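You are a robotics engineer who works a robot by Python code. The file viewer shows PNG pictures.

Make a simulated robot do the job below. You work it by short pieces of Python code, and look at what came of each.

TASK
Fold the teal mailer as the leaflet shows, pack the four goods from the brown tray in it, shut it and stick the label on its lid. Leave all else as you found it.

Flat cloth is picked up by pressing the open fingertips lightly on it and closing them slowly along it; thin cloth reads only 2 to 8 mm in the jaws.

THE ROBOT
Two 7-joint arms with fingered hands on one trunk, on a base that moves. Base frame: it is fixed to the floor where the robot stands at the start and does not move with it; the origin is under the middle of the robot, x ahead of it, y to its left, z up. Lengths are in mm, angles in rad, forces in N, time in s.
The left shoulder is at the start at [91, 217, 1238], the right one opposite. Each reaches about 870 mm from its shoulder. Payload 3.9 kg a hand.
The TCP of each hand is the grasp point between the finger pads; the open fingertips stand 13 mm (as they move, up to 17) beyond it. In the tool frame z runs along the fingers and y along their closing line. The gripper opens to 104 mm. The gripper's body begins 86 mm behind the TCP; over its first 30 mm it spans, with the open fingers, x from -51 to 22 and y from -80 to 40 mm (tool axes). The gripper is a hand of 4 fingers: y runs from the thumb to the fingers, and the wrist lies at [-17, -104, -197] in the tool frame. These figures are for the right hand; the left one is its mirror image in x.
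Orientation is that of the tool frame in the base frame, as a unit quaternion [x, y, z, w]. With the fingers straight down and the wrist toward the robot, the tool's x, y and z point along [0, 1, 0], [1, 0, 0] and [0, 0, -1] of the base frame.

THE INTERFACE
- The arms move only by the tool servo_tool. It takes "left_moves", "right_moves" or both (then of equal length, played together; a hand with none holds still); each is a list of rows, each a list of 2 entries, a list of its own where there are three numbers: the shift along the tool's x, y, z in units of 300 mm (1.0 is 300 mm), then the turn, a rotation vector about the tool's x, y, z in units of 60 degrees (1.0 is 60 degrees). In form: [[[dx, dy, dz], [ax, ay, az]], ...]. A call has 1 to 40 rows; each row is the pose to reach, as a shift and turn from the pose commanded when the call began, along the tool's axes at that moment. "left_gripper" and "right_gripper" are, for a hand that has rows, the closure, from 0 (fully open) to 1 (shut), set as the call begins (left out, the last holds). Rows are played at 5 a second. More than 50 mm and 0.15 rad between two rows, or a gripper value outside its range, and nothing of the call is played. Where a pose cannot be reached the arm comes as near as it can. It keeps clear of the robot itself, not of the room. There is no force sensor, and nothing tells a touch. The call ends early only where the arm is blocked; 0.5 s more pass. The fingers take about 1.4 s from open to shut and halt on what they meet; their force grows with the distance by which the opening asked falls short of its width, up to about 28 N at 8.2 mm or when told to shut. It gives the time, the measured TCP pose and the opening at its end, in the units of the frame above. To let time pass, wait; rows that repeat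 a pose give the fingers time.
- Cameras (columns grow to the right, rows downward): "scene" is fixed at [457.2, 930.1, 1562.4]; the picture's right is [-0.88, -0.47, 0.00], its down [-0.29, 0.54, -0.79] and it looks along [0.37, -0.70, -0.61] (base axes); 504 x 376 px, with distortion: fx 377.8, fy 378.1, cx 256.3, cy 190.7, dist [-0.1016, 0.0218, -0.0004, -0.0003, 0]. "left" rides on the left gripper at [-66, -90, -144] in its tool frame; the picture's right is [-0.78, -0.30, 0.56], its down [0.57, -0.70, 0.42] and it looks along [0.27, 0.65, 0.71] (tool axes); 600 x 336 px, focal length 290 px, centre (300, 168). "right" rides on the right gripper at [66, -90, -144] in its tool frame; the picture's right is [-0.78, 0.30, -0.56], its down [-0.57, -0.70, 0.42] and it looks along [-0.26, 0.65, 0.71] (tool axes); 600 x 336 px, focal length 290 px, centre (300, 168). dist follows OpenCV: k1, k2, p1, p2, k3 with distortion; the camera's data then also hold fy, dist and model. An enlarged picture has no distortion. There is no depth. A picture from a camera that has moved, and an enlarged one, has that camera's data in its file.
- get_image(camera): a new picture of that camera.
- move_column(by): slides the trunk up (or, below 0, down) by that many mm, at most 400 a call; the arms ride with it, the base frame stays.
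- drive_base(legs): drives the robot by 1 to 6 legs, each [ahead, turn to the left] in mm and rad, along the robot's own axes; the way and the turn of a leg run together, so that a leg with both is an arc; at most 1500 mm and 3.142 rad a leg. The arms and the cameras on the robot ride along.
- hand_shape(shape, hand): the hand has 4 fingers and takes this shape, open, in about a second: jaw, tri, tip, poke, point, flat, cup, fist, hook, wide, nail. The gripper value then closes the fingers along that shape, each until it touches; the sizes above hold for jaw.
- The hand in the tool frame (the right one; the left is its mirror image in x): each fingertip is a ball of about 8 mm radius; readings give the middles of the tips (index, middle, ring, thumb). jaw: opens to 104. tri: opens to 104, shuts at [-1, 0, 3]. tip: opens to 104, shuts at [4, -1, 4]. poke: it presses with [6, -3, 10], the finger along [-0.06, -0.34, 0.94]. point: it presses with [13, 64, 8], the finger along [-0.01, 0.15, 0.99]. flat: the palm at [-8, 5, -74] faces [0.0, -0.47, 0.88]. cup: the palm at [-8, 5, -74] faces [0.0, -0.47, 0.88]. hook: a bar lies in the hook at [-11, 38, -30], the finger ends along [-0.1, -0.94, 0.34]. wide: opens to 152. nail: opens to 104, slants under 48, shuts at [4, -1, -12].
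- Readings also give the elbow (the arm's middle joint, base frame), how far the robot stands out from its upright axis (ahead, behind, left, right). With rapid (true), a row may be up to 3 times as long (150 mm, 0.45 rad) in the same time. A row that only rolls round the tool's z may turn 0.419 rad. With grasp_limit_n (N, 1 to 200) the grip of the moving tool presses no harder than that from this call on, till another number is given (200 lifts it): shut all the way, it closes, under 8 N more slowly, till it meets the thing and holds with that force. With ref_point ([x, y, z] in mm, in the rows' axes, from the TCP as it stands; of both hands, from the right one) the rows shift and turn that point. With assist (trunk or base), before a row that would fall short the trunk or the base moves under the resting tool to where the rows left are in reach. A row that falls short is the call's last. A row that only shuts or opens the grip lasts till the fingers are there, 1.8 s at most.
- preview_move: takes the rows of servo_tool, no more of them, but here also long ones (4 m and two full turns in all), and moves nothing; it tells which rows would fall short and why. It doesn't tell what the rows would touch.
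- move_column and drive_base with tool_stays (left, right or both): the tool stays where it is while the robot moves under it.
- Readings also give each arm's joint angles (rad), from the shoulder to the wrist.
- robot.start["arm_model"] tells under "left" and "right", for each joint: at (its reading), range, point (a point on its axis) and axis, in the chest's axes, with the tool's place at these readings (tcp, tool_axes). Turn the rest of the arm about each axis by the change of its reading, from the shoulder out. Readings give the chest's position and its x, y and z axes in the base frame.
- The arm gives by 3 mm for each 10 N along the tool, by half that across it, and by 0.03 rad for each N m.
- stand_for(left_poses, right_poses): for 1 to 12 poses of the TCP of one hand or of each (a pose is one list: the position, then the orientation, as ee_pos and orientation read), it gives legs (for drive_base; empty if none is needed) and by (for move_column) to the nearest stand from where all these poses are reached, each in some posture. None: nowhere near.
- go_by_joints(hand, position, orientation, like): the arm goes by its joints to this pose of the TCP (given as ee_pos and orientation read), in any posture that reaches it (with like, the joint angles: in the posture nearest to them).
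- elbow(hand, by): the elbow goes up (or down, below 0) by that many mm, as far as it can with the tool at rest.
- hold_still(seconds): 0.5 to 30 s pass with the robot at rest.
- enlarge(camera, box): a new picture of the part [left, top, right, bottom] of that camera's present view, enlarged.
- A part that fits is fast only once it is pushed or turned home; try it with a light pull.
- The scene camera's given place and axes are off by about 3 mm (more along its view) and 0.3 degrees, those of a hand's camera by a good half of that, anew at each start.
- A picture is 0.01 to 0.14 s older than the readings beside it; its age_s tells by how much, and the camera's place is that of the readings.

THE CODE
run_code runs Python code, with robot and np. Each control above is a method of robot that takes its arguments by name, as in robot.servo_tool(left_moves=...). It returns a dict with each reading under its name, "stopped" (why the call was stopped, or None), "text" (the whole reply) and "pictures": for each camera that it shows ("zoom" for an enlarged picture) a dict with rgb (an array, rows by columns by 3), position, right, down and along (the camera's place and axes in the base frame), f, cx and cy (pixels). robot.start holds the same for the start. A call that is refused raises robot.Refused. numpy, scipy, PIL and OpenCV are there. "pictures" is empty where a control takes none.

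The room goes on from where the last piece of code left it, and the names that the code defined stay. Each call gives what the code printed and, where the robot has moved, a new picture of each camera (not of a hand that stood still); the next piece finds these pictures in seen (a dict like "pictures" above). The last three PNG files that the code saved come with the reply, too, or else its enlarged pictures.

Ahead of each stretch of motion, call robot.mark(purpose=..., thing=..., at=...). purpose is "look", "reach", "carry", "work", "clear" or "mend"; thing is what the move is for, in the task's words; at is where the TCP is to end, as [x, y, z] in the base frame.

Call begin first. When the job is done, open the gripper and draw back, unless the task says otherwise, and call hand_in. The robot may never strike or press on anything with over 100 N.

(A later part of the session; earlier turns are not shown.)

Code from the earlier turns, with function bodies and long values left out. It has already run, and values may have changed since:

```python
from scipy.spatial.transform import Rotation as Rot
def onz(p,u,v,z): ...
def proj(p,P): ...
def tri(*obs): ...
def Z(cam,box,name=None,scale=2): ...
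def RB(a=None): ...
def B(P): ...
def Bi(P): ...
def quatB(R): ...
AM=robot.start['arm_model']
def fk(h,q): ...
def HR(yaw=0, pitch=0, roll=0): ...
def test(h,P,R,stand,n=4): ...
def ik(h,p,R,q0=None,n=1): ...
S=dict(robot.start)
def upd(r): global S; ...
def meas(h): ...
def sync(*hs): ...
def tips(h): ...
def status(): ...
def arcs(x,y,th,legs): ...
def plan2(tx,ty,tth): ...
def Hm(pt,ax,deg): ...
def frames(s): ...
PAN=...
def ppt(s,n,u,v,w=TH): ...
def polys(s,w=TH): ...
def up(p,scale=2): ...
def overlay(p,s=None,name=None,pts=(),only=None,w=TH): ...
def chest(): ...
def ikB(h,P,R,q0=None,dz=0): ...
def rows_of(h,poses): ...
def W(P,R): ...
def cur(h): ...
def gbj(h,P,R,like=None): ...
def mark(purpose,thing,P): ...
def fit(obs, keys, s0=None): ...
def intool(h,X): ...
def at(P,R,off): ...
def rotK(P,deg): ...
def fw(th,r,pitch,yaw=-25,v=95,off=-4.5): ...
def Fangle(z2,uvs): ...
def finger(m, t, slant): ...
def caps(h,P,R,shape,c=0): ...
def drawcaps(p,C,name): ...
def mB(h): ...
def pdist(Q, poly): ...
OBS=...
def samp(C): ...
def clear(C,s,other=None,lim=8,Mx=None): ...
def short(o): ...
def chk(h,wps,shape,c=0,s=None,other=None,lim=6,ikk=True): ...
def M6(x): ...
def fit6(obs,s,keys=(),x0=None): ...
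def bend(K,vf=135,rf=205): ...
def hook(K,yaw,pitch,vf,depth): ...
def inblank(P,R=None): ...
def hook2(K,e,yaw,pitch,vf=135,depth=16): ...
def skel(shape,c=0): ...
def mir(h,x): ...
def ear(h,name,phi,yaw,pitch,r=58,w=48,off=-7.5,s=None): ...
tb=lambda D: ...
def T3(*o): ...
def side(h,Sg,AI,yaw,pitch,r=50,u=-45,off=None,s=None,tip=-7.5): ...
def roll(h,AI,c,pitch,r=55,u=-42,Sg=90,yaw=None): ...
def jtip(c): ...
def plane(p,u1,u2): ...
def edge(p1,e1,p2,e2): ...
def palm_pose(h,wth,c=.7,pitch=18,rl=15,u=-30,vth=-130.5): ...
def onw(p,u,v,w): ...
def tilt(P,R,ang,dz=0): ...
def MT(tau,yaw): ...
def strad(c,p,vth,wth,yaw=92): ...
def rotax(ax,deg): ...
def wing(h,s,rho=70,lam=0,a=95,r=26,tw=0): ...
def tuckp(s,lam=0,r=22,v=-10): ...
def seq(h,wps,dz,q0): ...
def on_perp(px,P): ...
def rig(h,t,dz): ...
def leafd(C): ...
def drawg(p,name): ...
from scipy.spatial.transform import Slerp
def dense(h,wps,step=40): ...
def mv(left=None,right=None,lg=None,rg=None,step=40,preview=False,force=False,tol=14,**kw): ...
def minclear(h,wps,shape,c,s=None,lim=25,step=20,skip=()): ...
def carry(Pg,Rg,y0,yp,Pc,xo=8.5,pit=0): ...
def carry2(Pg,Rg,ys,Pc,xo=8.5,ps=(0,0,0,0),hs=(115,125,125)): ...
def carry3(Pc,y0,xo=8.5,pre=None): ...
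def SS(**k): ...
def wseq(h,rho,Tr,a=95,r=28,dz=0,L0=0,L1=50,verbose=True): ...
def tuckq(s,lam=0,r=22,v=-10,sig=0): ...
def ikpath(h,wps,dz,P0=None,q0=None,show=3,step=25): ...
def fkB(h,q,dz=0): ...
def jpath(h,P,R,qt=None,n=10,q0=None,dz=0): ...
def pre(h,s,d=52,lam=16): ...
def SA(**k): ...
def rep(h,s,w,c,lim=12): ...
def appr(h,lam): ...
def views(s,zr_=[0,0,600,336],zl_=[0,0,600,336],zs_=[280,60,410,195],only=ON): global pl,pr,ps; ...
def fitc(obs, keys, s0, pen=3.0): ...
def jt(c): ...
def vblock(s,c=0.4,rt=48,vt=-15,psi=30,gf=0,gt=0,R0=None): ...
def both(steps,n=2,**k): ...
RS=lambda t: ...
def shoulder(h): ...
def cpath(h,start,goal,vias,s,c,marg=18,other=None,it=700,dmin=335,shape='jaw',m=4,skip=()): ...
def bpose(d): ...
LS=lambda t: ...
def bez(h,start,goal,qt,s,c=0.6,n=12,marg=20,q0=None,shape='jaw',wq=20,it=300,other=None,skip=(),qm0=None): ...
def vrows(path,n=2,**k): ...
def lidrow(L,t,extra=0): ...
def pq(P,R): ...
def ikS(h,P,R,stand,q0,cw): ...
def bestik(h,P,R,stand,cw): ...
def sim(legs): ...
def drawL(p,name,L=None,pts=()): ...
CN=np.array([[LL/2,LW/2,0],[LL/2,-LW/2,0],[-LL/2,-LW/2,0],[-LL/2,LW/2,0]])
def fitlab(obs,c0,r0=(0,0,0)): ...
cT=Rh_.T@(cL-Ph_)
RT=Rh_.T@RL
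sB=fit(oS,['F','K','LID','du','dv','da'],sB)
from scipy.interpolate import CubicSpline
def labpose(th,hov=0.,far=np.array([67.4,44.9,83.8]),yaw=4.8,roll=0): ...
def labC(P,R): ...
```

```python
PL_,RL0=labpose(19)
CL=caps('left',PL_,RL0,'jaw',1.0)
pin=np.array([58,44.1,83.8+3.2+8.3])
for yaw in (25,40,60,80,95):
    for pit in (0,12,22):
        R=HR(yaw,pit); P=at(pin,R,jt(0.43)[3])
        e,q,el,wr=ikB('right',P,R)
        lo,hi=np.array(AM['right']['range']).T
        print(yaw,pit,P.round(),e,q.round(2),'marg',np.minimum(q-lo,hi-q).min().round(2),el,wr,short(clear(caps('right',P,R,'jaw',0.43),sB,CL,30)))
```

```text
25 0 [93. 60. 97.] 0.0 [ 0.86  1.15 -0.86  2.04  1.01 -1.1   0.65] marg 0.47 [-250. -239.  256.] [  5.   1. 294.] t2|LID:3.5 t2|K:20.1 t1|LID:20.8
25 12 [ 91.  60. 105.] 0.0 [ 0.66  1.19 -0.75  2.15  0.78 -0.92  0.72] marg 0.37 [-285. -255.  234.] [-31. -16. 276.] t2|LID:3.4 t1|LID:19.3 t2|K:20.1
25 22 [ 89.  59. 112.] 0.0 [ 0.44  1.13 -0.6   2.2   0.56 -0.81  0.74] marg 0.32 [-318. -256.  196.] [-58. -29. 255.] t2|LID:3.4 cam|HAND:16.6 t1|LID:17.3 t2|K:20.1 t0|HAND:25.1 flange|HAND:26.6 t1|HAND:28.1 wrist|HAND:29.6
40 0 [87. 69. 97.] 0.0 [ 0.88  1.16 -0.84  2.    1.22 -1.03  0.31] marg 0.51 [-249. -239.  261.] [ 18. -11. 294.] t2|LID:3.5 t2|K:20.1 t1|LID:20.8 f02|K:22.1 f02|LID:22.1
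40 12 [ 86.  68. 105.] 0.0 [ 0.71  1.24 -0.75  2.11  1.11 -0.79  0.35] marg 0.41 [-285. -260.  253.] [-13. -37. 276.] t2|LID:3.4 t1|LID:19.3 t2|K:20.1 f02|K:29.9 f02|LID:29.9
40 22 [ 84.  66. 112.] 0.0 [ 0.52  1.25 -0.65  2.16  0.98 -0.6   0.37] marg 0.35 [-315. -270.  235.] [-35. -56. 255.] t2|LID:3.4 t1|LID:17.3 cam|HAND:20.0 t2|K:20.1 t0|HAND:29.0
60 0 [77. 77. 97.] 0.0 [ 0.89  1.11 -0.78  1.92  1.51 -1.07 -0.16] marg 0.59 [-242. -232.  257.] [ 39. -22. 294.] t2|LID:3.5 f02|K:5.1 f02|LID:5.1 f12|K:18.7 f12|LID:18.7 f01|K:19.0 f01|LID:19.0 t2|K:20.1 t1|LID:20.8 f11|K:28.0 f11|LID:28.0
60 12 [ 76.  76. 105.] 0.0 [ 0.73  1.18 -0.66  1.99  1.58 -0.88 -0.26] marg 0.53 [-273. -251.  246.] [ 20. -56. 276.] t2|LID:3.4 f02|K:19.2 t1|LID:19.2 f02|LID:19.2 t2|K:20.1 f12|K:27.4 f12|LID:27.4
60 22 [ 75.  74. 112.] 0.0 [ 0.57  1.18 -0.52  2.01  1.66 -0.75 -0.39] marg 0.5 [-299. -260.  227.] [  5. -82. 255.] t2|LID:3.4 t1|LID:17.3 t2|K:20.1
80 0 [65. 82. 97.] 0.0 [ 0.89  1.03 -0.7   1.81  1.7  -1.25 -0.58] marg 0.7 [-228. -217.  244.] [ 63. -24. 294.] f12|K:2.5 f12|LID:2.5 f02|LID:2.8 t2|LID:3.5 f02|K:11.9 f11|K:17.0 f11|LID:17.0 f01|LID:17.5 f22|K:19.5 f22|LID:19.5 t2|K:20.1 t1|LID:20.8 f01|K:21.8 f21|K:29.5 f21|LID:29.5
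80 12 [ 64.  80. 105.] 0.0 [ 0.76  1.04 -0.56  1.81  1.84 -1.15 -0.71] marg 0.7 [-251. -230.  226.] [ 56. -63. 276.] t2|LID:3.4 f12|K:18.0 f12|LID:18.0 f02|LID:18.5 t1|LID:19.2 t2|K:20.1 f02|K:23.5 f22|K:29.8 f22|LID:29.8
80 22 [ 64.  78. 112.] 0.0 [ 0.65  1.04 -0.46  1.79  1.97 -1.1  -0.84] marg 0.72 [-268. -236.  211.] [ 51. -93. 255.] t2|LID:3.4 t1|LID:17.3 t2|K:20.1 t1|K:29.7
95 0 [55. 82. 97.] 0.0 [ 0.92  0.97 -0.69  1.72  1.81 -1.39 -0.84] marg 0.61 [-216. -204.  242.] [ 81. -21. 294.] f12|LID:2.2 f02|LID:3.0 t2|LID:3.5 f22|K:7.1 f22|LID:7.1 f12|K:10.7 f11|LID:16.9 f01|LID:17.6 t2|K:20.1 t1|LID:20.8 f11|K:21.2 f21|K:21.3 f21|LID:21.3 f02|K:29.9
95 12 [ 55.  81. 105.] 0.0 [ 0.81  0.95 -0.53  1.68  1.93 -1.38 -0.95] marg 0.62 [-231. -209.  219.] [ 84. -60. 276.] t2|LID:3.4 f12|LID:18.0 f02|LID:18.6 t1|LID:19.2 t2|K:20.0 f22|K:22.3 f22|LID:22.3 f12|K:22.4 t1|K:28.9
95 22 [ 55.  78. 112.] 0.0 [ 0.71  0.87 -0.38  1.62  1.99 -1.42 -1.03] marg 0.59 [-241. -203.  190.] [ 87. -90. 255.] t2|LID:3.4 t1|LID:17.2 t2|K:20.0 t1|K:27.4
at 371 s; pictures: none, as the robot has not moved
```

```python
def spl(h,wps,step=40,ease=True):
    P=[cur(h)[0]]+[np.array(w[0],float) for w in wps]; R=[cur(h)[1]]+[w[1] for w in wps]
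    s=np.r_[0,np.cumsum([np.linalg.norm(b-a) for a,b in zip(P[:-1],P[1:])])]
    cs=CubicSpline(s,P,bc_type='natural'); rv=CubicSpline(s,[Rot.from_matrix(r@R[0].T).as_rotvec() for r in R],bc_type='natural')
    ss=np.linspace(0,s[-1],400); L=np.r_[0,np.cumsum(np.linalg.norm(np.diff(cs(ss),axis=0),axis=1))]
    n=int(np.ceil(L[-1]/step))+2
    d=np.ones(n); 
    if ease: d[0]=.45; d[1]=.8; d[-1]=.3; d[-2]=.6; d[-3]=.85
    t=np.interp(np.cumsum(d)/d.sum()*L[-1],L,ss)
    return [(cs(a),Rot.from_rotvec(rv(a)).as_matrix()@R[0]) for a in t]
Ph,Rh=labpose(19,14)
wL=spl('left',[((-128,880,160),HR(2,82)),((-75,770,198),HR(5,74)),((20,620,215),HR(8,69)),((68,490,215),HR(10,68)),((68,340,205),HR(10,68)),((28,175,182),HR(8,70)),(Ph+[4,30,18],Rh),(Ph,Rh)],step=42)
print(len(wL)); print([w[0].round().astype(int).tolist() for w in wL])
q=np.array(S['left_joint angles']); print(np.array(AM['left']['range']).round(2).tolist())
for P,R in wL:
    e,q,el,wr=ikB('left',P,R,q); C=caps('left',P,R,'jaw',1.)
    Lc=labC(P,R)
    print(P.round(),e,q.round(1),el,short(clear(C,sB,None,30))[:60],leafd(C)[0],'lab-leaf',round(min((c[0]*-1+148+.59*c[2])*.86 if c[1]>540 else 999 for c in Lc)))
mv(left=wL,step=50,preview=True)
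```

```text
26
[[-138, 919, 131], [-132, 893, 151], [-120, 858, 172], [-104, 823, 185], [-85, 787, 195], [-64, 752, 201], [-41, 717, 207], [-18, 683, 211], [4, 648, 214], [25, 612, 215], [42, 574, 216], [57, 535, 216], [67, 495, 215], [72, 453, 214], [73, 412, 211], [71, 371, 208], [67, 329, 204], [61, 288, 199], [53, 248, 193], [42, 208, 187], [26, 170, 181], [7, 134, 175], [-12, 98, 165], [-23, 67, 152], [-27, 46, 139], [-28, 36, 133]]
[[-1.15, 2.97], [-0.4, 2.57], [-2.57, 2.57], [0.03, 2.51], [-2.86, 2.86], [-2.01, 2.01], [-3.0, 3.0]]
[-138.  919.  131.] 0.0 [-0.1  0.6  0.9  1.  -0.4  1.2  1.1] [-459.  611.   75.]  300 lab-leaf 218
[-132.  893.  151.] 0.0 [-0.2  0.5  0.9  1.2 -0.5  1.1  1.2] [-482.  590.   64.]  303 lab-leaf 222
[-120.  858.  172.] 0.0 [-0.3  0.4  0.9  1.5 -0.5  0.9  1.3] [-503.  569.   56.]  303 lab-leaf 220
[-104.  823.  185.] 0.0 [-0.3  0.4  0.8  1.7 -0.6  0.8  1.3] [-517.  553.   52.]  297 lab-leaf 212
[-85. 787. 195.] 0.0 [-0.4  0.3  0.8  1.8 -0.7  0.6  1.4] [-526.  542.   50.]  285 lab-leaf 198
[-64. 752. 201.] 0.0 [-0.4  0.3  0.7  1.9 -0.8  0.5  1.4] [-531.  536.   49.]  271 lab-leaf 182
[-41. 717. 207.] 0.0 [-0.4  0.3  0.6  2.  -0.8  0.4  1.5] [-532.  537.   50.]  254 lab-leaf 165
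[-18. 683. 211.] 0.0 [-0.4  0.4  0.5  2.1 -0.9  0.2  1.5] [-530.  543.   51.]  236 lab-leaf 147
[  4. 648. 214.] 0.0 [-0.4  0.4  0.4  2.1 -1.   0.1  1.5] [-524.  555.   55.]  219 lab-leaf 128
[ 25. 612. 215.] 0.0 [-0.4  0.5  0.2  2.1 -1.  -0.1  1.5] [-513.  569.   59.]  202 lab-leaf 111
[ 42. 574. 216.] 0.0 [-0.3  0.5  0.1  2.2 -1.  -0.3  1.5] [-495.  578.   59.]  187 lab-leaf 96
[ 57. 535. 216.] 0.0 [-0.2  0.5 -0.   2.2 -1.  -0.4  1.4] [-472.  576.   54.]  179 lab-leaf 93
[ 67. 495. 215.] 0.0 [-0.1  0.5 -0.1  2.2 -1.  -0.5  1.3] [-451.  563.   45.]  183 lab-leaf 84
[ 72. 453. 214.] 0.0 [-0.1  0.4 -0.2  2.2 -1.1 -0.6  1.3] [-433.  545.   36.]  194 lab-leaf 999
[ 73. 412. 211.] 0.0 [-0.   0.4 -0.4  2.1 -1.2 -0.7  1.3] [-420.  524.   29.]  214 lab-leaf 999
[ 71. 371. 208.] 0.0 [-0.   0.3 -0.4  2.1 -1.2 -0.7  1.3] [-410.  503.   24.]  242 lab-leaf 999
[ 67. 329. 204.] 0.0 [ 0.   0.2 -0.5  2.1 -1.3 -0.8  1.3] [-401.  482.   20.]  273 lab-leaf 999
[ 61. 288. 199.] 0.0 [ 0.1  0.2 -0.6  2.  -1.4 -0.8  1.3] [-394.  462.   19.]  307 lab-leaf 999
[ 53. 248. 193.] 0.0 [ 0.1  0.1 -0.7  1.9 -1.5 -0.9  1.3] [-388.  442.   18.]  343 lab-leaf 999
[ 42. 208. 187.] 0.0 [ 0.1  0.  -0.8  1.9 -1.6 -1.   1.4] [-384.  426.   19.]  381 lab-leaf 999
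[ 26. 170. 181.] 0.0 [ 0.1  0.  -0.9  1.8 -1.6 -1.   1.4] [-382.  413.   20.]  419 lab-leaf 999
[  7. 134. 175.] 0.0 [ 0.1 -0.  -0.9  1.7 -1.7 -1.   1.4] [-381.  403.   21.]  457 lab-leaf 999
[-12.  98. 165.] 0.0 [ 0.1 -0.1 -1.   1.7 -1.8 -1.1  1.4] [-380.  391.   23.]  495 lab-leaf 999
[-23.  67. 152.] 0.0 [ 0.2 -0.1 -1.   1.6 -1.8 -1.1  1.5] [-377.  377.   26.]  524 lab-leaf 999
[-27.  46. 139.] 0.0 [ 0.2 -0.2 -1.1  1.5 -1.8 -1.1  1.5] [-374.  363.   30.] t1|F:27.8 t1|LID:28.7 t1|T:28.9 t0|F:29.2 542 lab-leaf 999
[-28.  36. 133.] 0.0 [ 0.2 -0.2 -1.1  1.4 -1.8 -1.2  1.5] [-372.  355.   32.] t1|F:21.2 t1|LID:22.1 t1|T:22.4 t0|F:24.4 t2|LID:24.6 t2|T:2 550 lab-leaf 999
26 rows every row is in reach
at 371 s; pictures: scene
```

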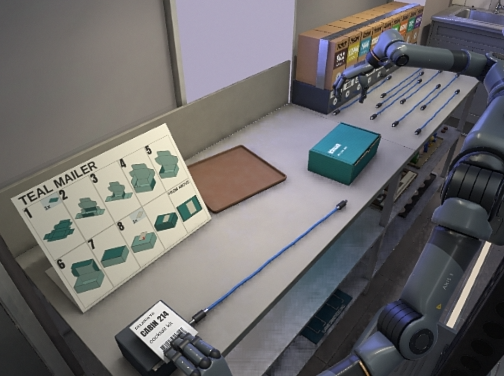

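```python
Rr=HR(86,0); Pr=np.array([58.,36.,165.])
P0,R0_=cur('right'); sl=Slerp([0,1],Rot.from_matrix([R0_,Rr]))
n=len(wL); k=11
tt=np.r_[np.zeros(n-k),(1-np.cos(np.pi*np.arange(1,k+1)/k))/2*.4+.6*np.arange(1,k+1)/k]
wR=[(P0+(Pr-P0)*t,sl(min(t,1)).as_matrix()) for t in tt]
print([len(dense('right',wR,50)),len(dense('left',wL,50))])
m=min((min([999]+[d for kk,d in clear(caps('right',a[0],a[1],'jaw',.62),sB,caps('left',b[0],b[1],'jaw',1.),80).items() if kk[1]=='HAND']) for a,b in zip(wR,wL)))
print('hand-hand',m)
assert m>25 and len(dense('right',wR,50))==n
mark('carry','label',Ph)
mv(left=wL,right=wR,rg=0.62,step=50)
status()
Lc=labC(*mB('left')); print(Lc.round(1))
ps=Z('scene',[295,105,395,195],None,scale=2); drawL(ps,'/tmp/b.png',Lc)
pr=Z('right',[0,0,600,336],None,scale=2); drawL(pr,'/tmp/a.png',Lc)
pl=Z('left',[0,0,600,336],None,scale=2); drawL(pl,'/tmp/c.png',Lc)
```

```text
[26, 26]
hand-hand 48.2
t 376.3 stopped None base [236.3, 52.2, -0.213] chest [-505.62  210.8   305.5 ]
left wide w 0.2 tcp [-28.53  34.79 136.  ] meas-cmd [-0.87 -0.74  3.2 ] [-0.42  0.15  0.08] q [ 0.47 -0.07 -1.26  1.43 -1.5  -1.43  1.52] elb [-301.  377.   52.]
   tips [[-22.7, 28.5, 137.9], [-24.5, 45.7, 139.1], [-29.7, 65.1, 140.3], [-28.6, 35.1, 127.4]]
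right jaw w 39.6 tcp [ 57.98  35.34 165.4 ] meas-cmd [-0.02 -0.66  0.4 ] [ 0.12 -0.11  0.  ] q [ 0.96  1.13 -0.61  1.76  1.91 -1.41 -0.72] elb [-234. -233.  281.]
   tips [[50.3, 63.2, 161.6], [70.7, 62.2, 160.9], [92.1, 60.8, 165.5], [55.8, 6.3, 162.5]]
[[ 63.2  81.9 100.4]
 [ 69.7   6.2 101. ]
 [-37.6  -2.7 138.4]
 [-44.1  73.  137.9]]
at 376 s; pictures: scene, right, left, b.png, a.png, c.png
```

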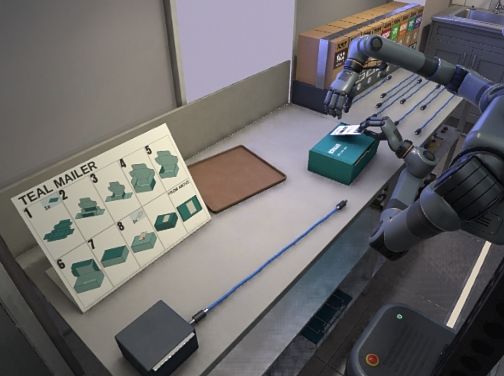

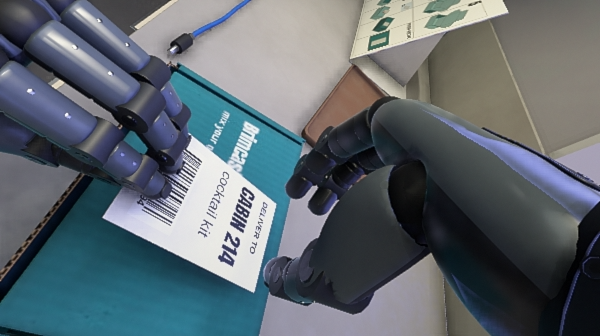

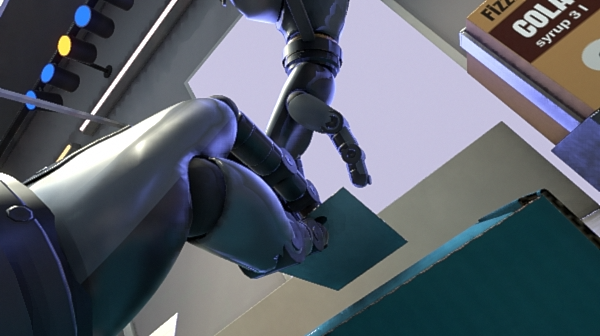

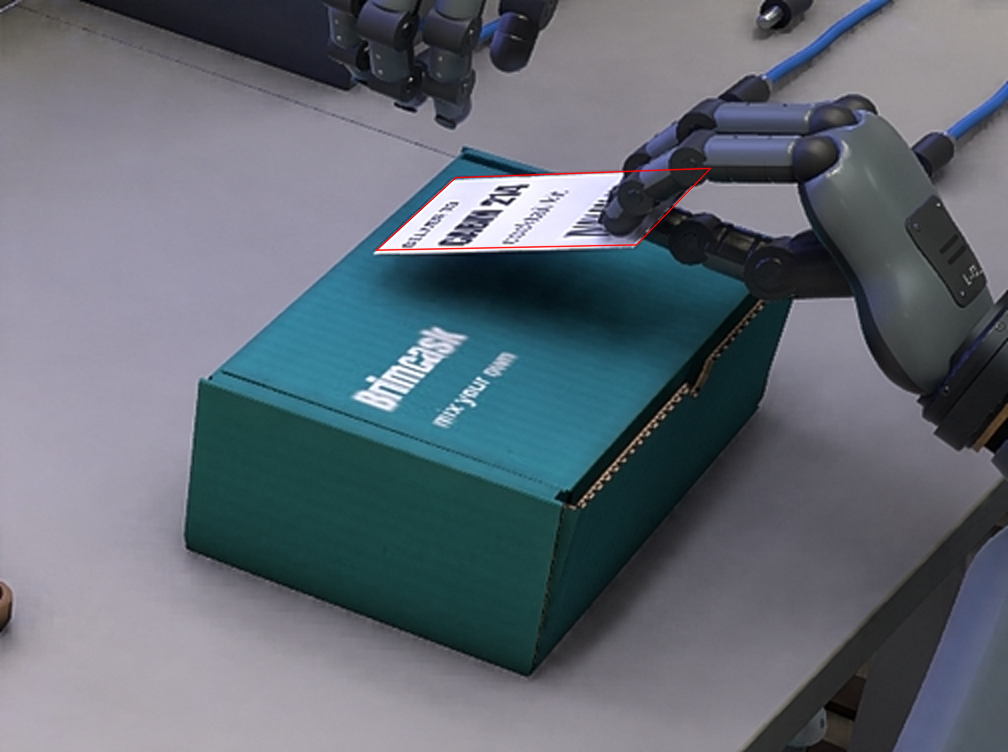

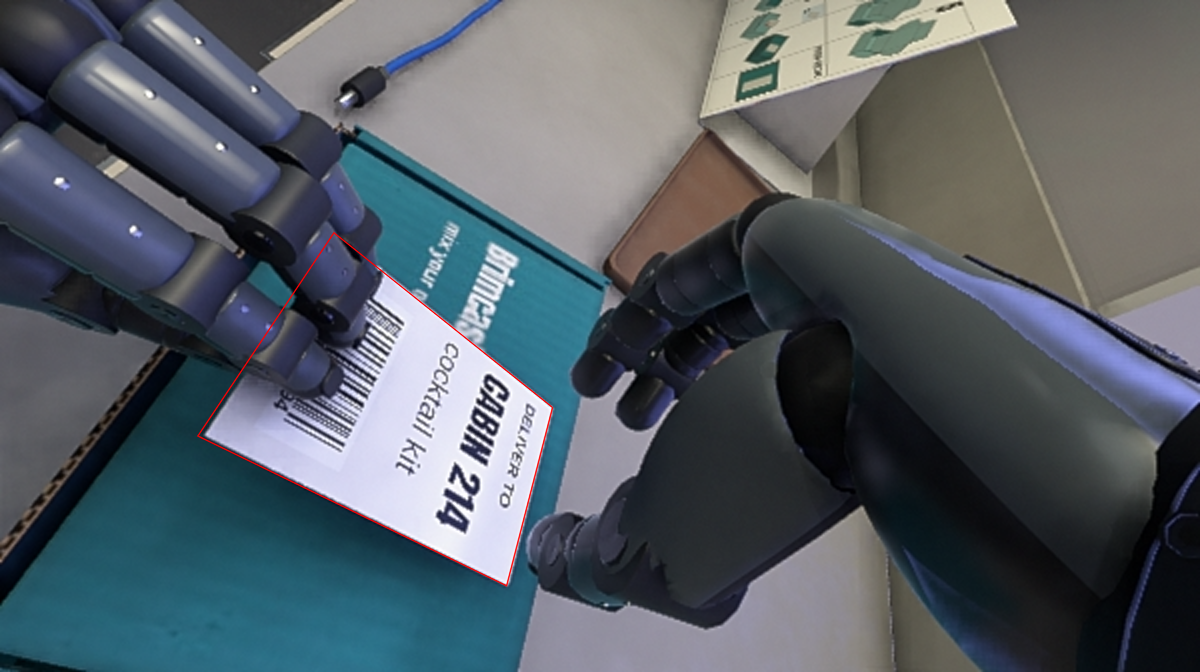

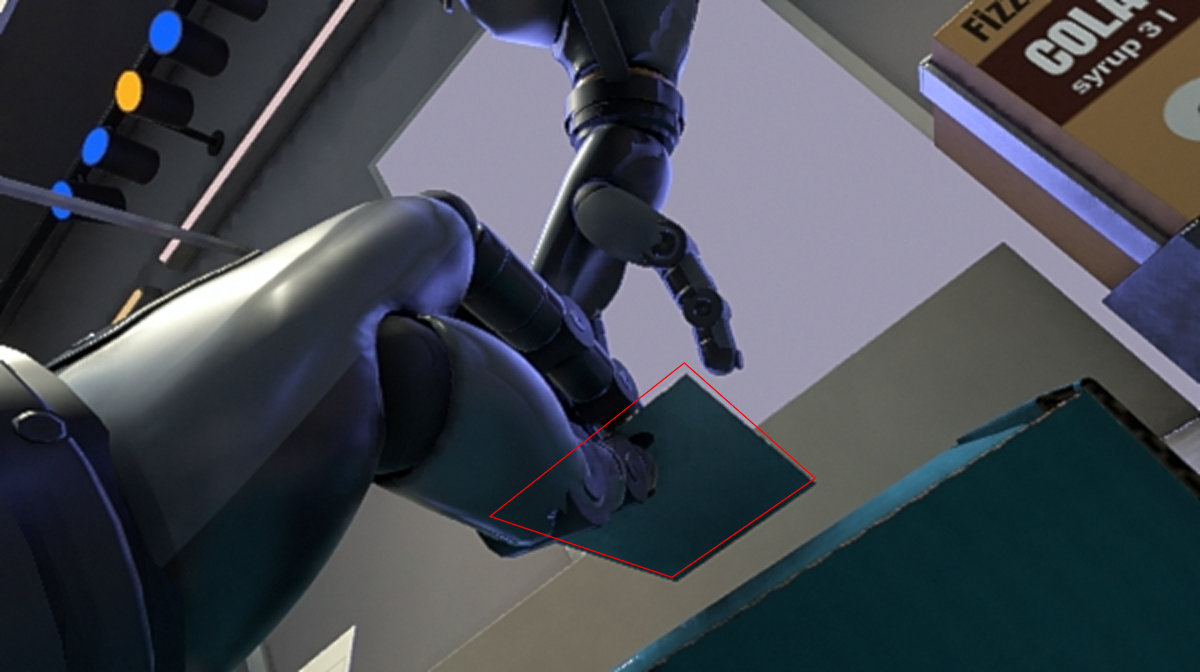

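```python
cL,RLb=fitlab([(ps,(374,253),0,1),(ps,(455,178),1,1),(pr,(551,408),0,1),(pr,(508,585),1,1),(pr,(205,436),2,1),(pl,(676,581),0,.5),(pl,(816,482),1,.5),(pl,(686,375),2,.3)],Lc.mean(0),(0,.33,.08))
Lf=cL+CN@RLb.T; print(Lf.round(1), np.degrees(Rot.from_matrix(RLb).as_euler('ZYX')).round(1))
TG=np.array([ppt(sB,'LID',232+a,-20.6+b,0) for a,b in((-57,38),(-57,-38),(57,-38),(57,38))]); print(TG.round(1))
for p,nm in((ps,'/tmp/b.png'),(pr,'/tmp/a.png')):
    q_=dict(p); q_['rgb']=overlay(p,sB,None,only=('LID',),w=0); drawL(q_,nm,TG)
```

```text
label [ 13.5  40.1 118.2] [-2.1 19.2  4.7] res [0.2 0.8 0.3 0.3 0.6 0.4 0.5 0.7]
[[ 63.9  82.2  98.5]
 [ 70.4   6.5 100.2]
 [-36.9  -2.  137.8]
 [-43.5  73.7 136.1]] [ 4.5 19.2 -1.4]
[[ 64.2  82.7  83.8]
 [ 70.5   7.   83.8]
 [-43.1  -2.5  82.8]
 [-49.4  73.2  82.8]]
at 376 s; pictures: b.png, a.png
```

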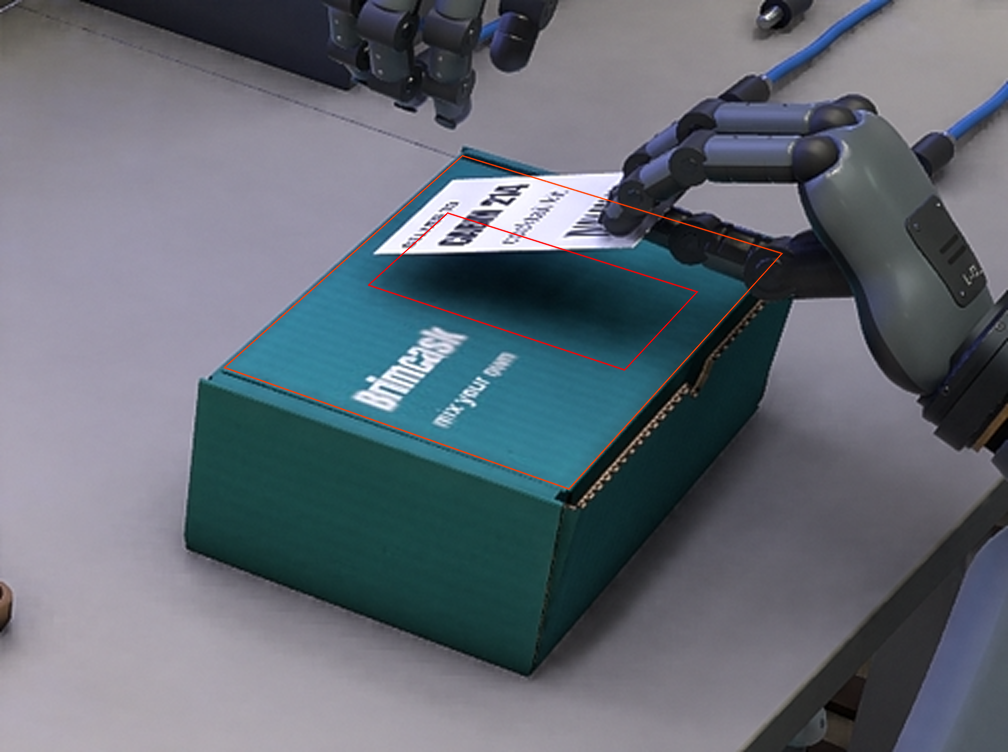

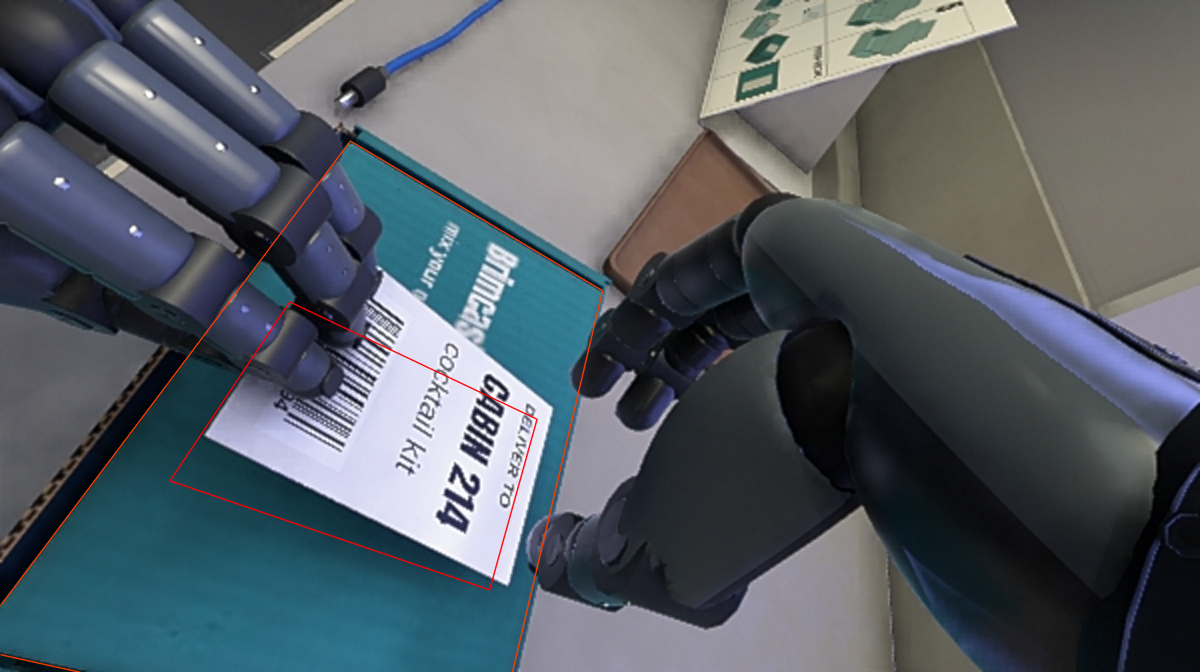

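```python
Pl,Rl=cur('left')
ax=RLb[:,0]; dR=Rot.from_rotvec(ax*np.radians(1.2)).as_matrix()
Pl2=Pl+[0.2,0.4,-15.4]; Rl2=Rot.from_euler('z',0.3,degrees=True).as_matrix()@dR@Rl
Pp=cur('right')[0]+[5,9,-68.3]
mark('carry','label',Pl2)
mv(left=[(Pl+[0.1,0.2,-7],Rl2),(Pl+[0.2,0.4,-12.5],Rl2),(Pl2,Rl2),(Pl2,Rl2),(Pl2,Rl2)],
   right=[(Pp+[-2,-4,48],Rr),(Pp+[0,0,24],Rr),(Pp+[0,0,10],Rr),(Pp+[0,0,3.5],Rr),(Pp,Rr)])
status()
ps=Z('scene',[305,110,385,180],None,scale=2); drawL(ps,'/tmp/b.png',TG)
pr=Z('right',[0,0,600,336],None,scale=2); drawL(pr,'/tmp/a.png',TG)
pl=Z('left',[220,130,520,336],'/tmp/c.png',scale=2)
```

```text
t 377.8 stopped None base [236.3, 52.2, -0.213] chest [-505.1   209.78  306.3 ]
left wide w 0.2 tcp [-29.04  37.65 118.2 ] meas-cmd [-1.58  1.71  0.8 ] [-0.01  0.22  0.  ] q [ 0.54 -0.03 -1.33  1.41 -1.42 -1.5   1.54] elb [-282.  383.   59.]
   tips [[-23.2, 31.3, 119.9], [-25.0, 48.5, 121.5], [-30.1, 67.8, 123.3], [-29.4, 37.2, 108.2]]
right jaw w 39.7 tcp [ 63.57  45.03 100.4 ] meas-cmd [0.57 0.03 3.7 ] [ 0.13 -0.22  0.  ] q [ 0.88  1.07 -0.67  1.75  1.81 -1.32 -0.77] elb [-234. -228.  254.]
   tips [[55.9, 72.8, 96.6], [76.3, 71.9, 95.9], [97.7, 70.5, 100.6], [61.4, 16.0, 97.5]]
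at 378 s; pictures: scene, right, left, b.png, a.png, c.png
```

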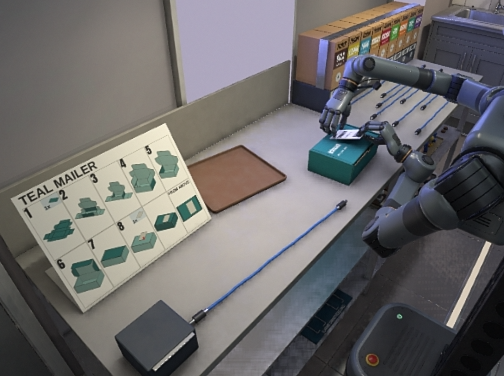

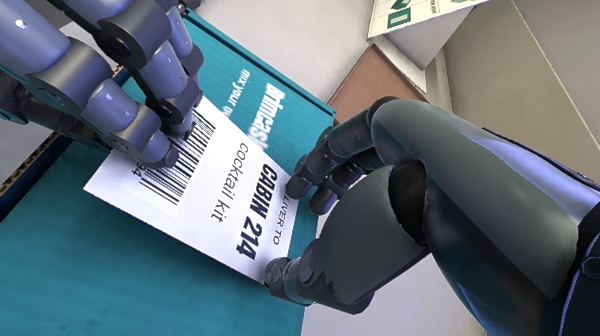

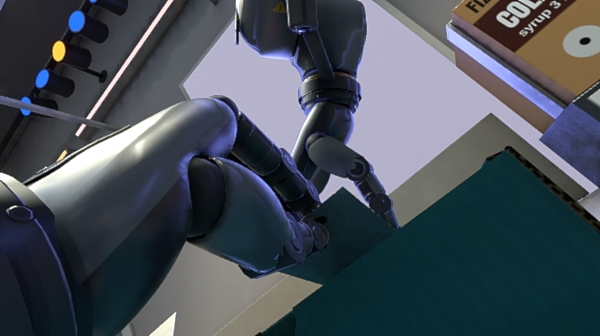

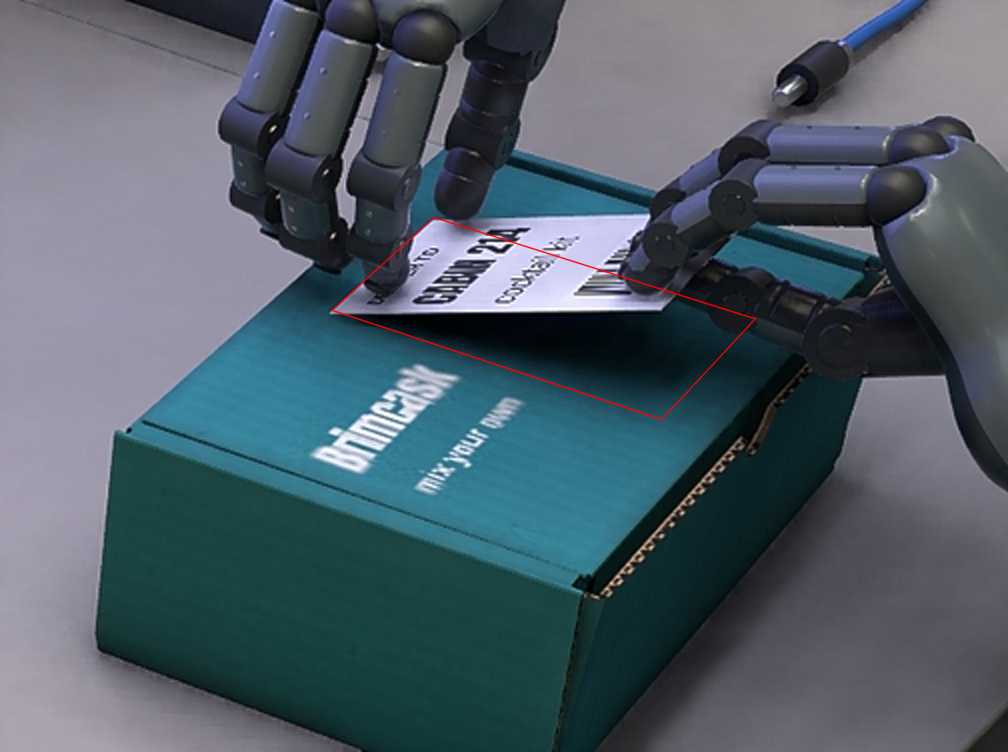

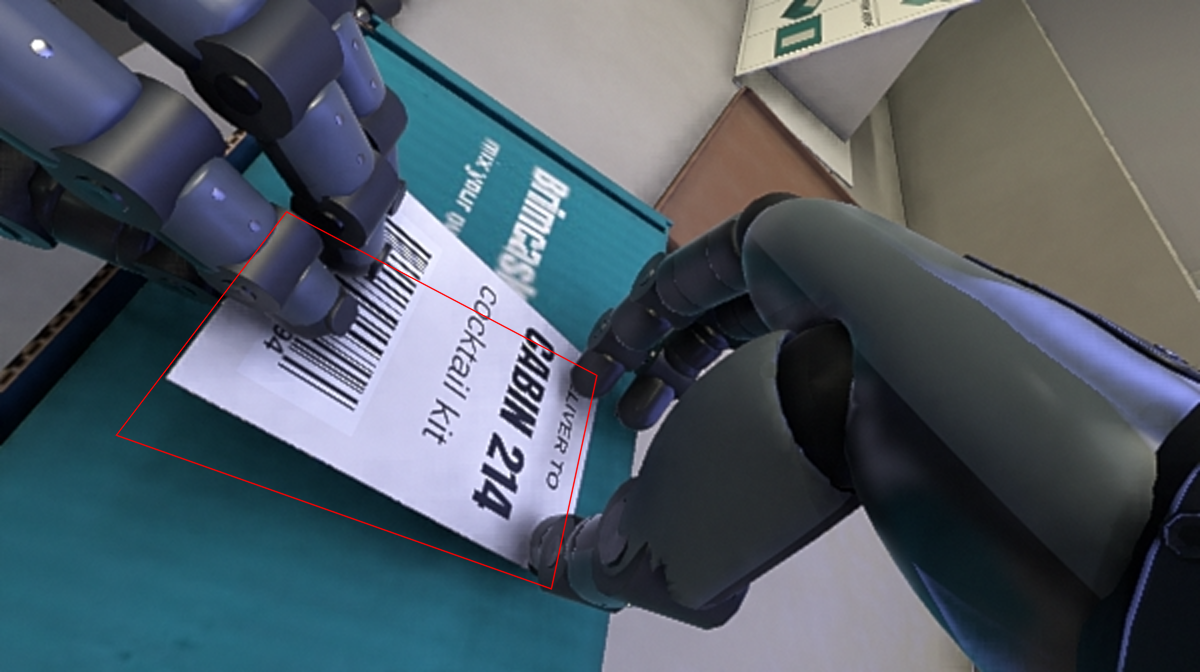

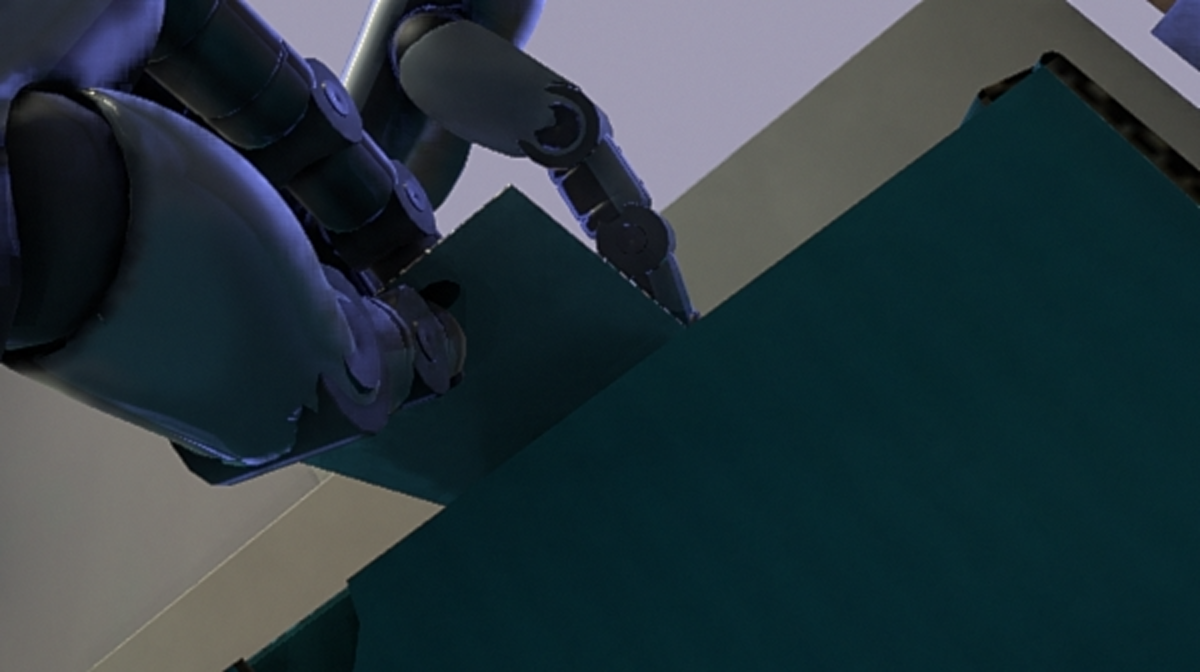

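```python
tp=tips('right')
ps=Z('scene',[322,120,356,146],None,scale=2); drawL(ps,'/tmp/b.png',TG,pts=tp)
pr=Z('right',[220,160,380,310],None,scale=2); drawL(pr,'/tmp/a.png',TG,pts=tp)
ps2=Z('scene',[345,118,385,148],'/tmp/c.png',scale=2)
print(S['right_fingertips'],S['left_fingertips'])
```

```text
[[9.6, 27.2, 3.8], [-10.8, 27.7, 4.6], [-32.3, 27.8, 0.0], [0.2, -29.1, 2.8]] [[-6.5, 3.8, 4.5], [10.8, 3.6, 3.8], [30.5, 2.4, 0.1], [-1.4, -9.6, 2.5]]
at 378 s; pictures: b.png, a.png, c.png
```

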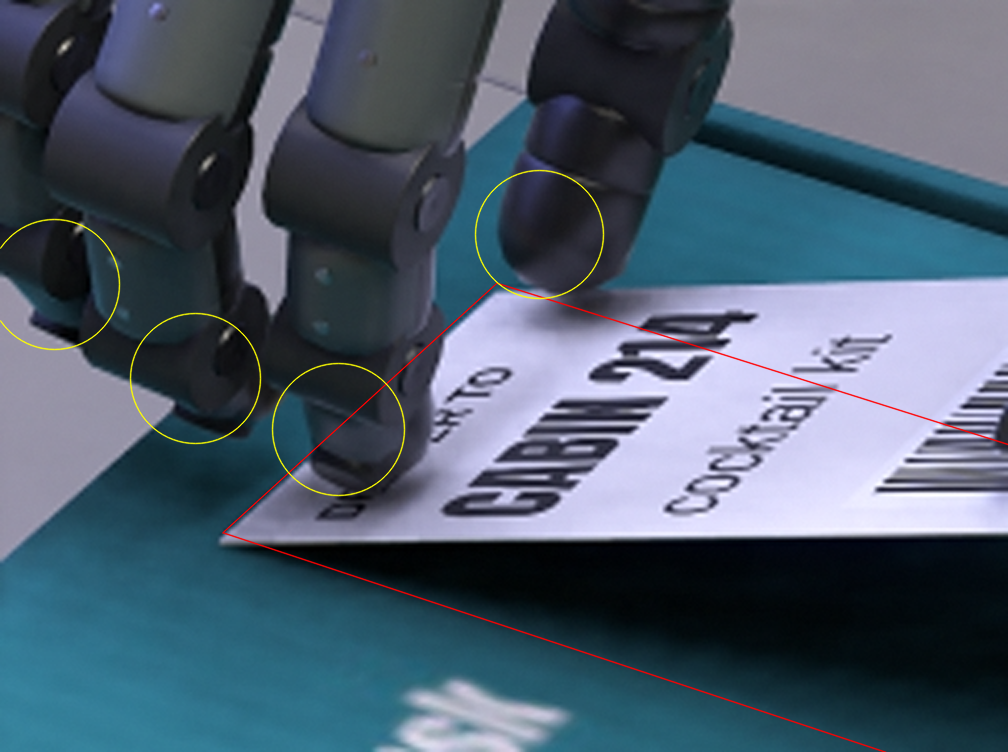

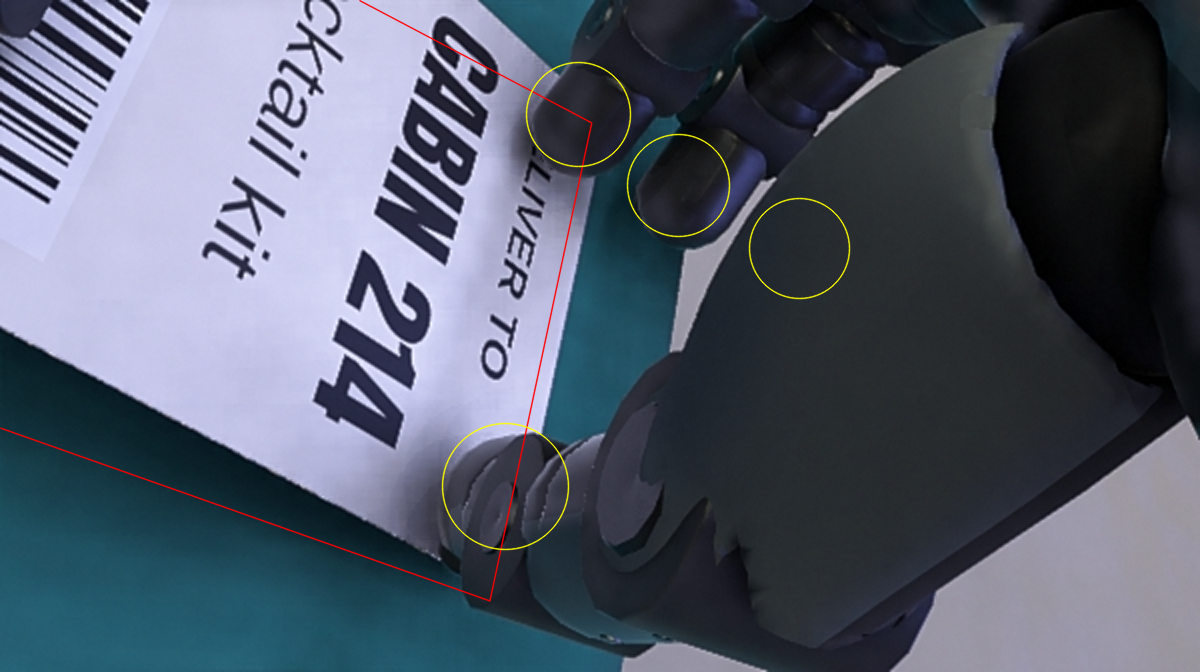

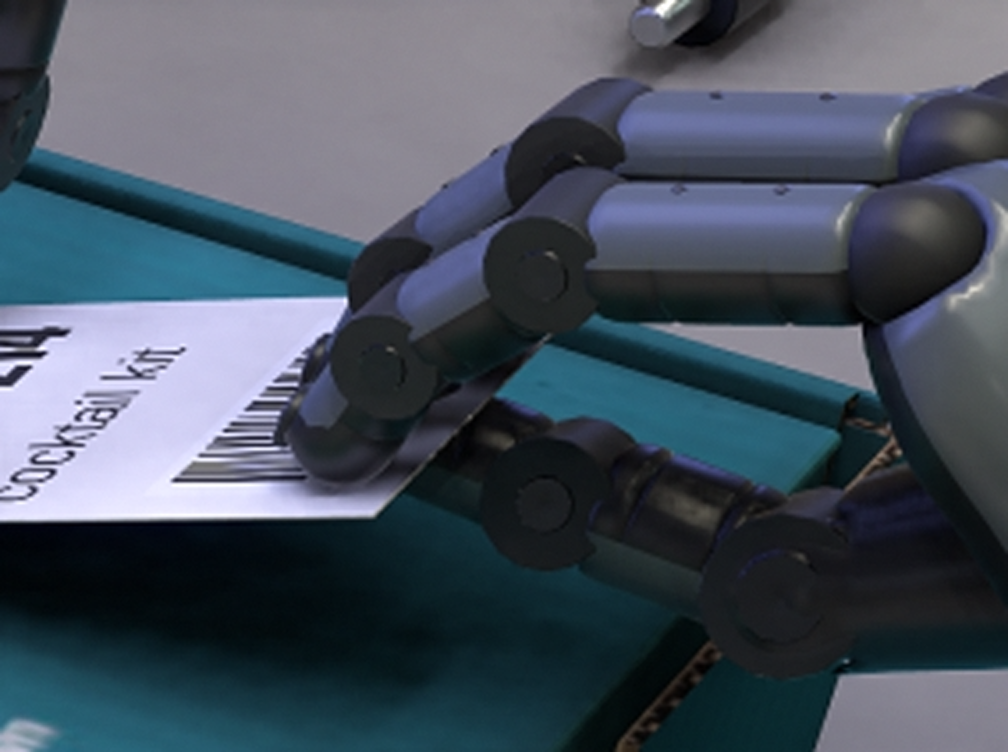

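```python
mark('work','label',Pp+[0,0,-4])
mv(right=[(Pp+[-0.5,0,-4],Rr)])
status(); print(S['right_fingertips'])
tp=tips('right')
ps=Z('scene',[322,120,356,146],None,scale=2); drawL(ps,'/tmp/b.png',TG,pts=tp)
pr=Z('right',[220,160,380,310],None,scale=2); drawL(pr,'/tmp/a.png',TG,pts=tp)
```

```text
t 378.2 stopped None base [236.3, 52.2, -0.213] chest [-505.65  209.97  306.4 ]
left wide w 0.2 tcp [-29.27  37.8  118.3 ] meas-cmd [-1.82  1.87  0.9 ] [-0.01  0.22  0.  ] q [ 0.54 -0.03 -1.33  1.41 -1.42 -1.5   1.54] elb [-282.  383.   59.]
   tips [[-23.5, 31.5, 120.0], [-25.2, 48.6, 121.6], [-29.2, 67.2, 122.1], [-29.7, 38.7, 108.9]]
right jaw w 40.0 tcp [ 63.59  44.93 100.3 ] meas-cmd [ 1.09 -0.07  7.6 ] [ 0.15 -0.45  0.  ] q [ 0.88  1.07 -0.67  1.75  1.81 -1.31 -0.77] elb [-237. -228.  254.]
   tips [[55.9, 72.7, 96.5], [76.3, 71.8, 95.9], [97.8, 70.4, 100.6], [61.4, 15.9, 97.4]]
[[9.6, 27.2, 3.8], [-10.8, 27.7, 4.6], [-32.3, 27.8, 0.0], [0.2, -29.1, 2.8]]
at 378 s; pictures: scene, b.png, a.png
```

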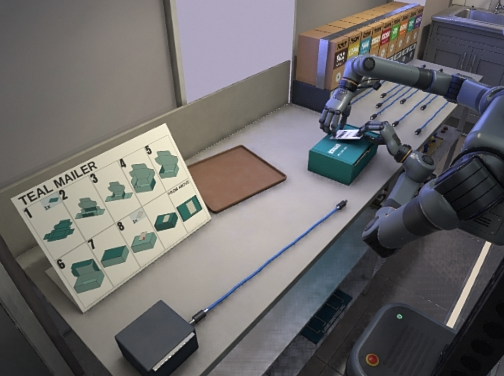

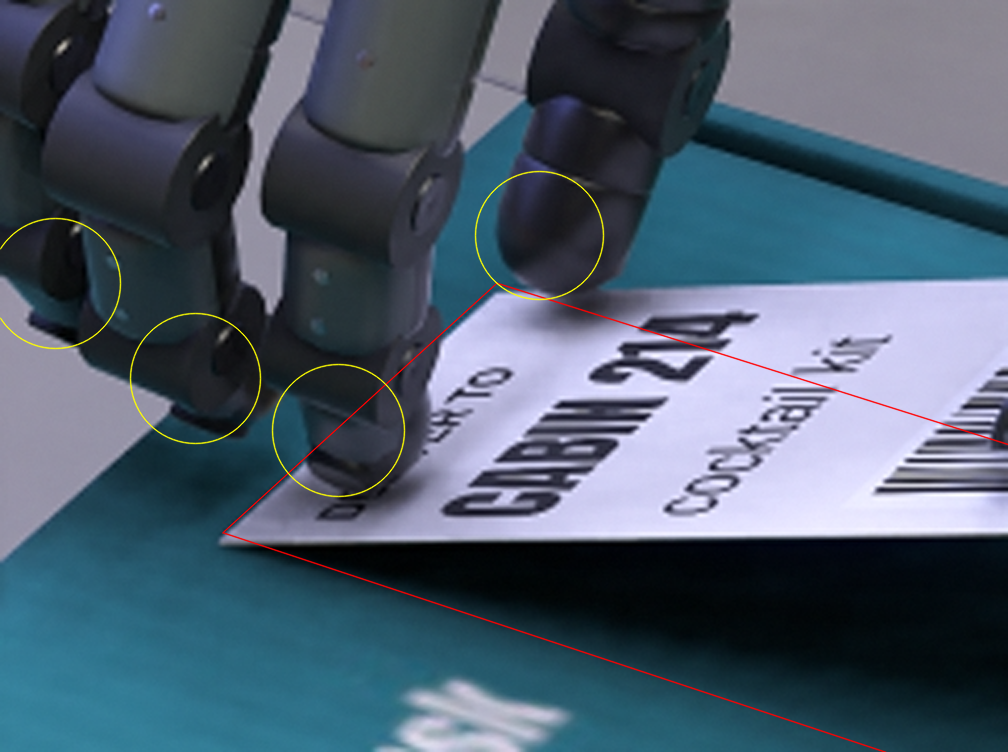

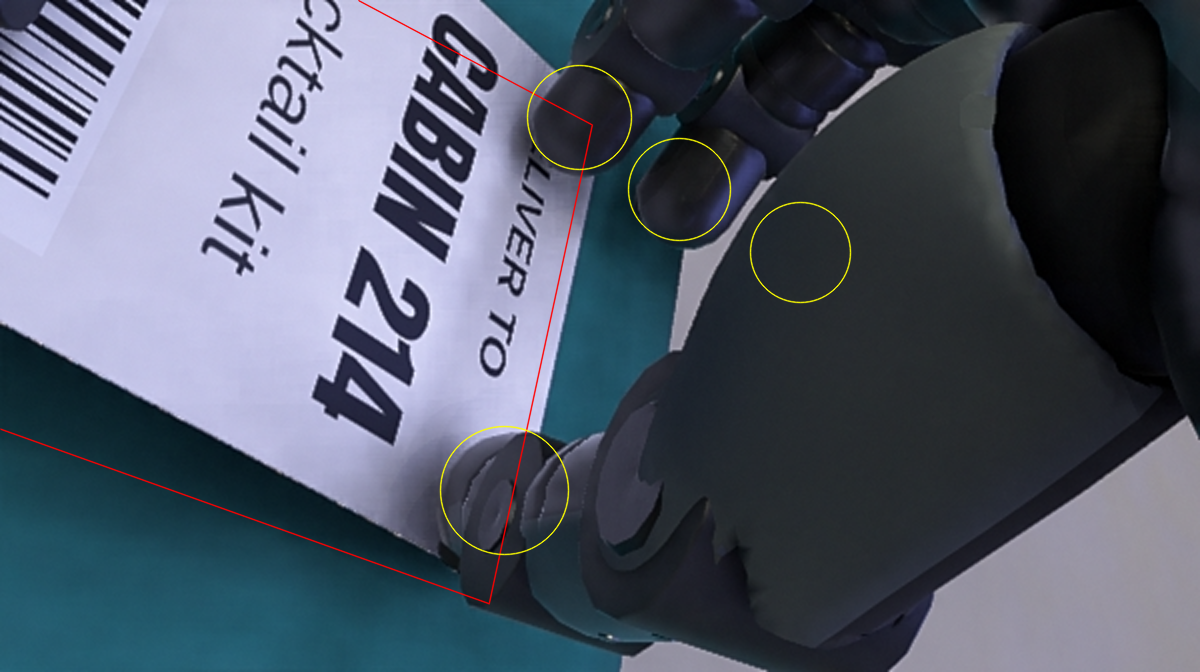

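```python
Pl,Rl=cur('left'); d=np.array([-.996,-.084,0])
w_=[(Pl,Rl),(Pl+d*8+[0,0,.5],Rl),(Pl+d*18+[0,0,1],Rl),(Pl+d*30+[0,0,2],Rl),(Pl+d*48+[0,0,6],Rl),(Pl+d*66+[0,0,14],Rl)]
mark('clear','label',w_[-1][0])
mv(left=w_,lg=0.94)
status(); print(S['left_fingertips'])
ps=Z('scene',[305,110,385,180],None,scale=2); drawL(ps,'/tmp/b.png',TG)
pr=Z('right',[0,0,600,336],None,scale=2); drawL(pr,'/tmp/a.png',TG)
pl=Z('left',[220,130,520,336],'/tmp/c.png',scale=2)
```

```text
t 381.5 stopped None base [236.3, 52.2, -0.213] chest [-506.52  210.7   305.1 ]
left wide w 10.9 tcp [-92.7  33.1 134.4] meas-cmd [0.49 2.71 3.  ] [-0.07  0.15 -0.05] q [ 0.58 -0.04 -1.49  1.52 -1.36 -1.69  1.44] elb [-278.  379.   64.]
   tips [[-86.1, 25.1, 143.9], [-86.4, 43.5, 145.3], [-89.8, 62.5, 149.3], [-94.6, 33.2, 121.4]]
right jaw w 39.5 tcp [63.07 43.08 94.6 ] meas-cmd [ 0.57 -1.92  1.9 ] [ 0.01 -0.11  0.  ] q [ 0.87  1.07 -0.67  1.75  1.81 -1.31 -0.78] elb [-235. -227.  249.]
   tips [[55.4, 70.9, 90.8], [76.7, 70.1, 90.9], [97.2, 68.6, 94.7], [60.6, 15.4, 91.6]]
[[-7.5, 11.6, 2.8], [11.0, 11.5, 3.7], [30.4, 13.0, 0.9], [-1.0, -12.9, 2.0]]
at 382 s; pictures: scene, right, left, b.png, a.png, c.png
```

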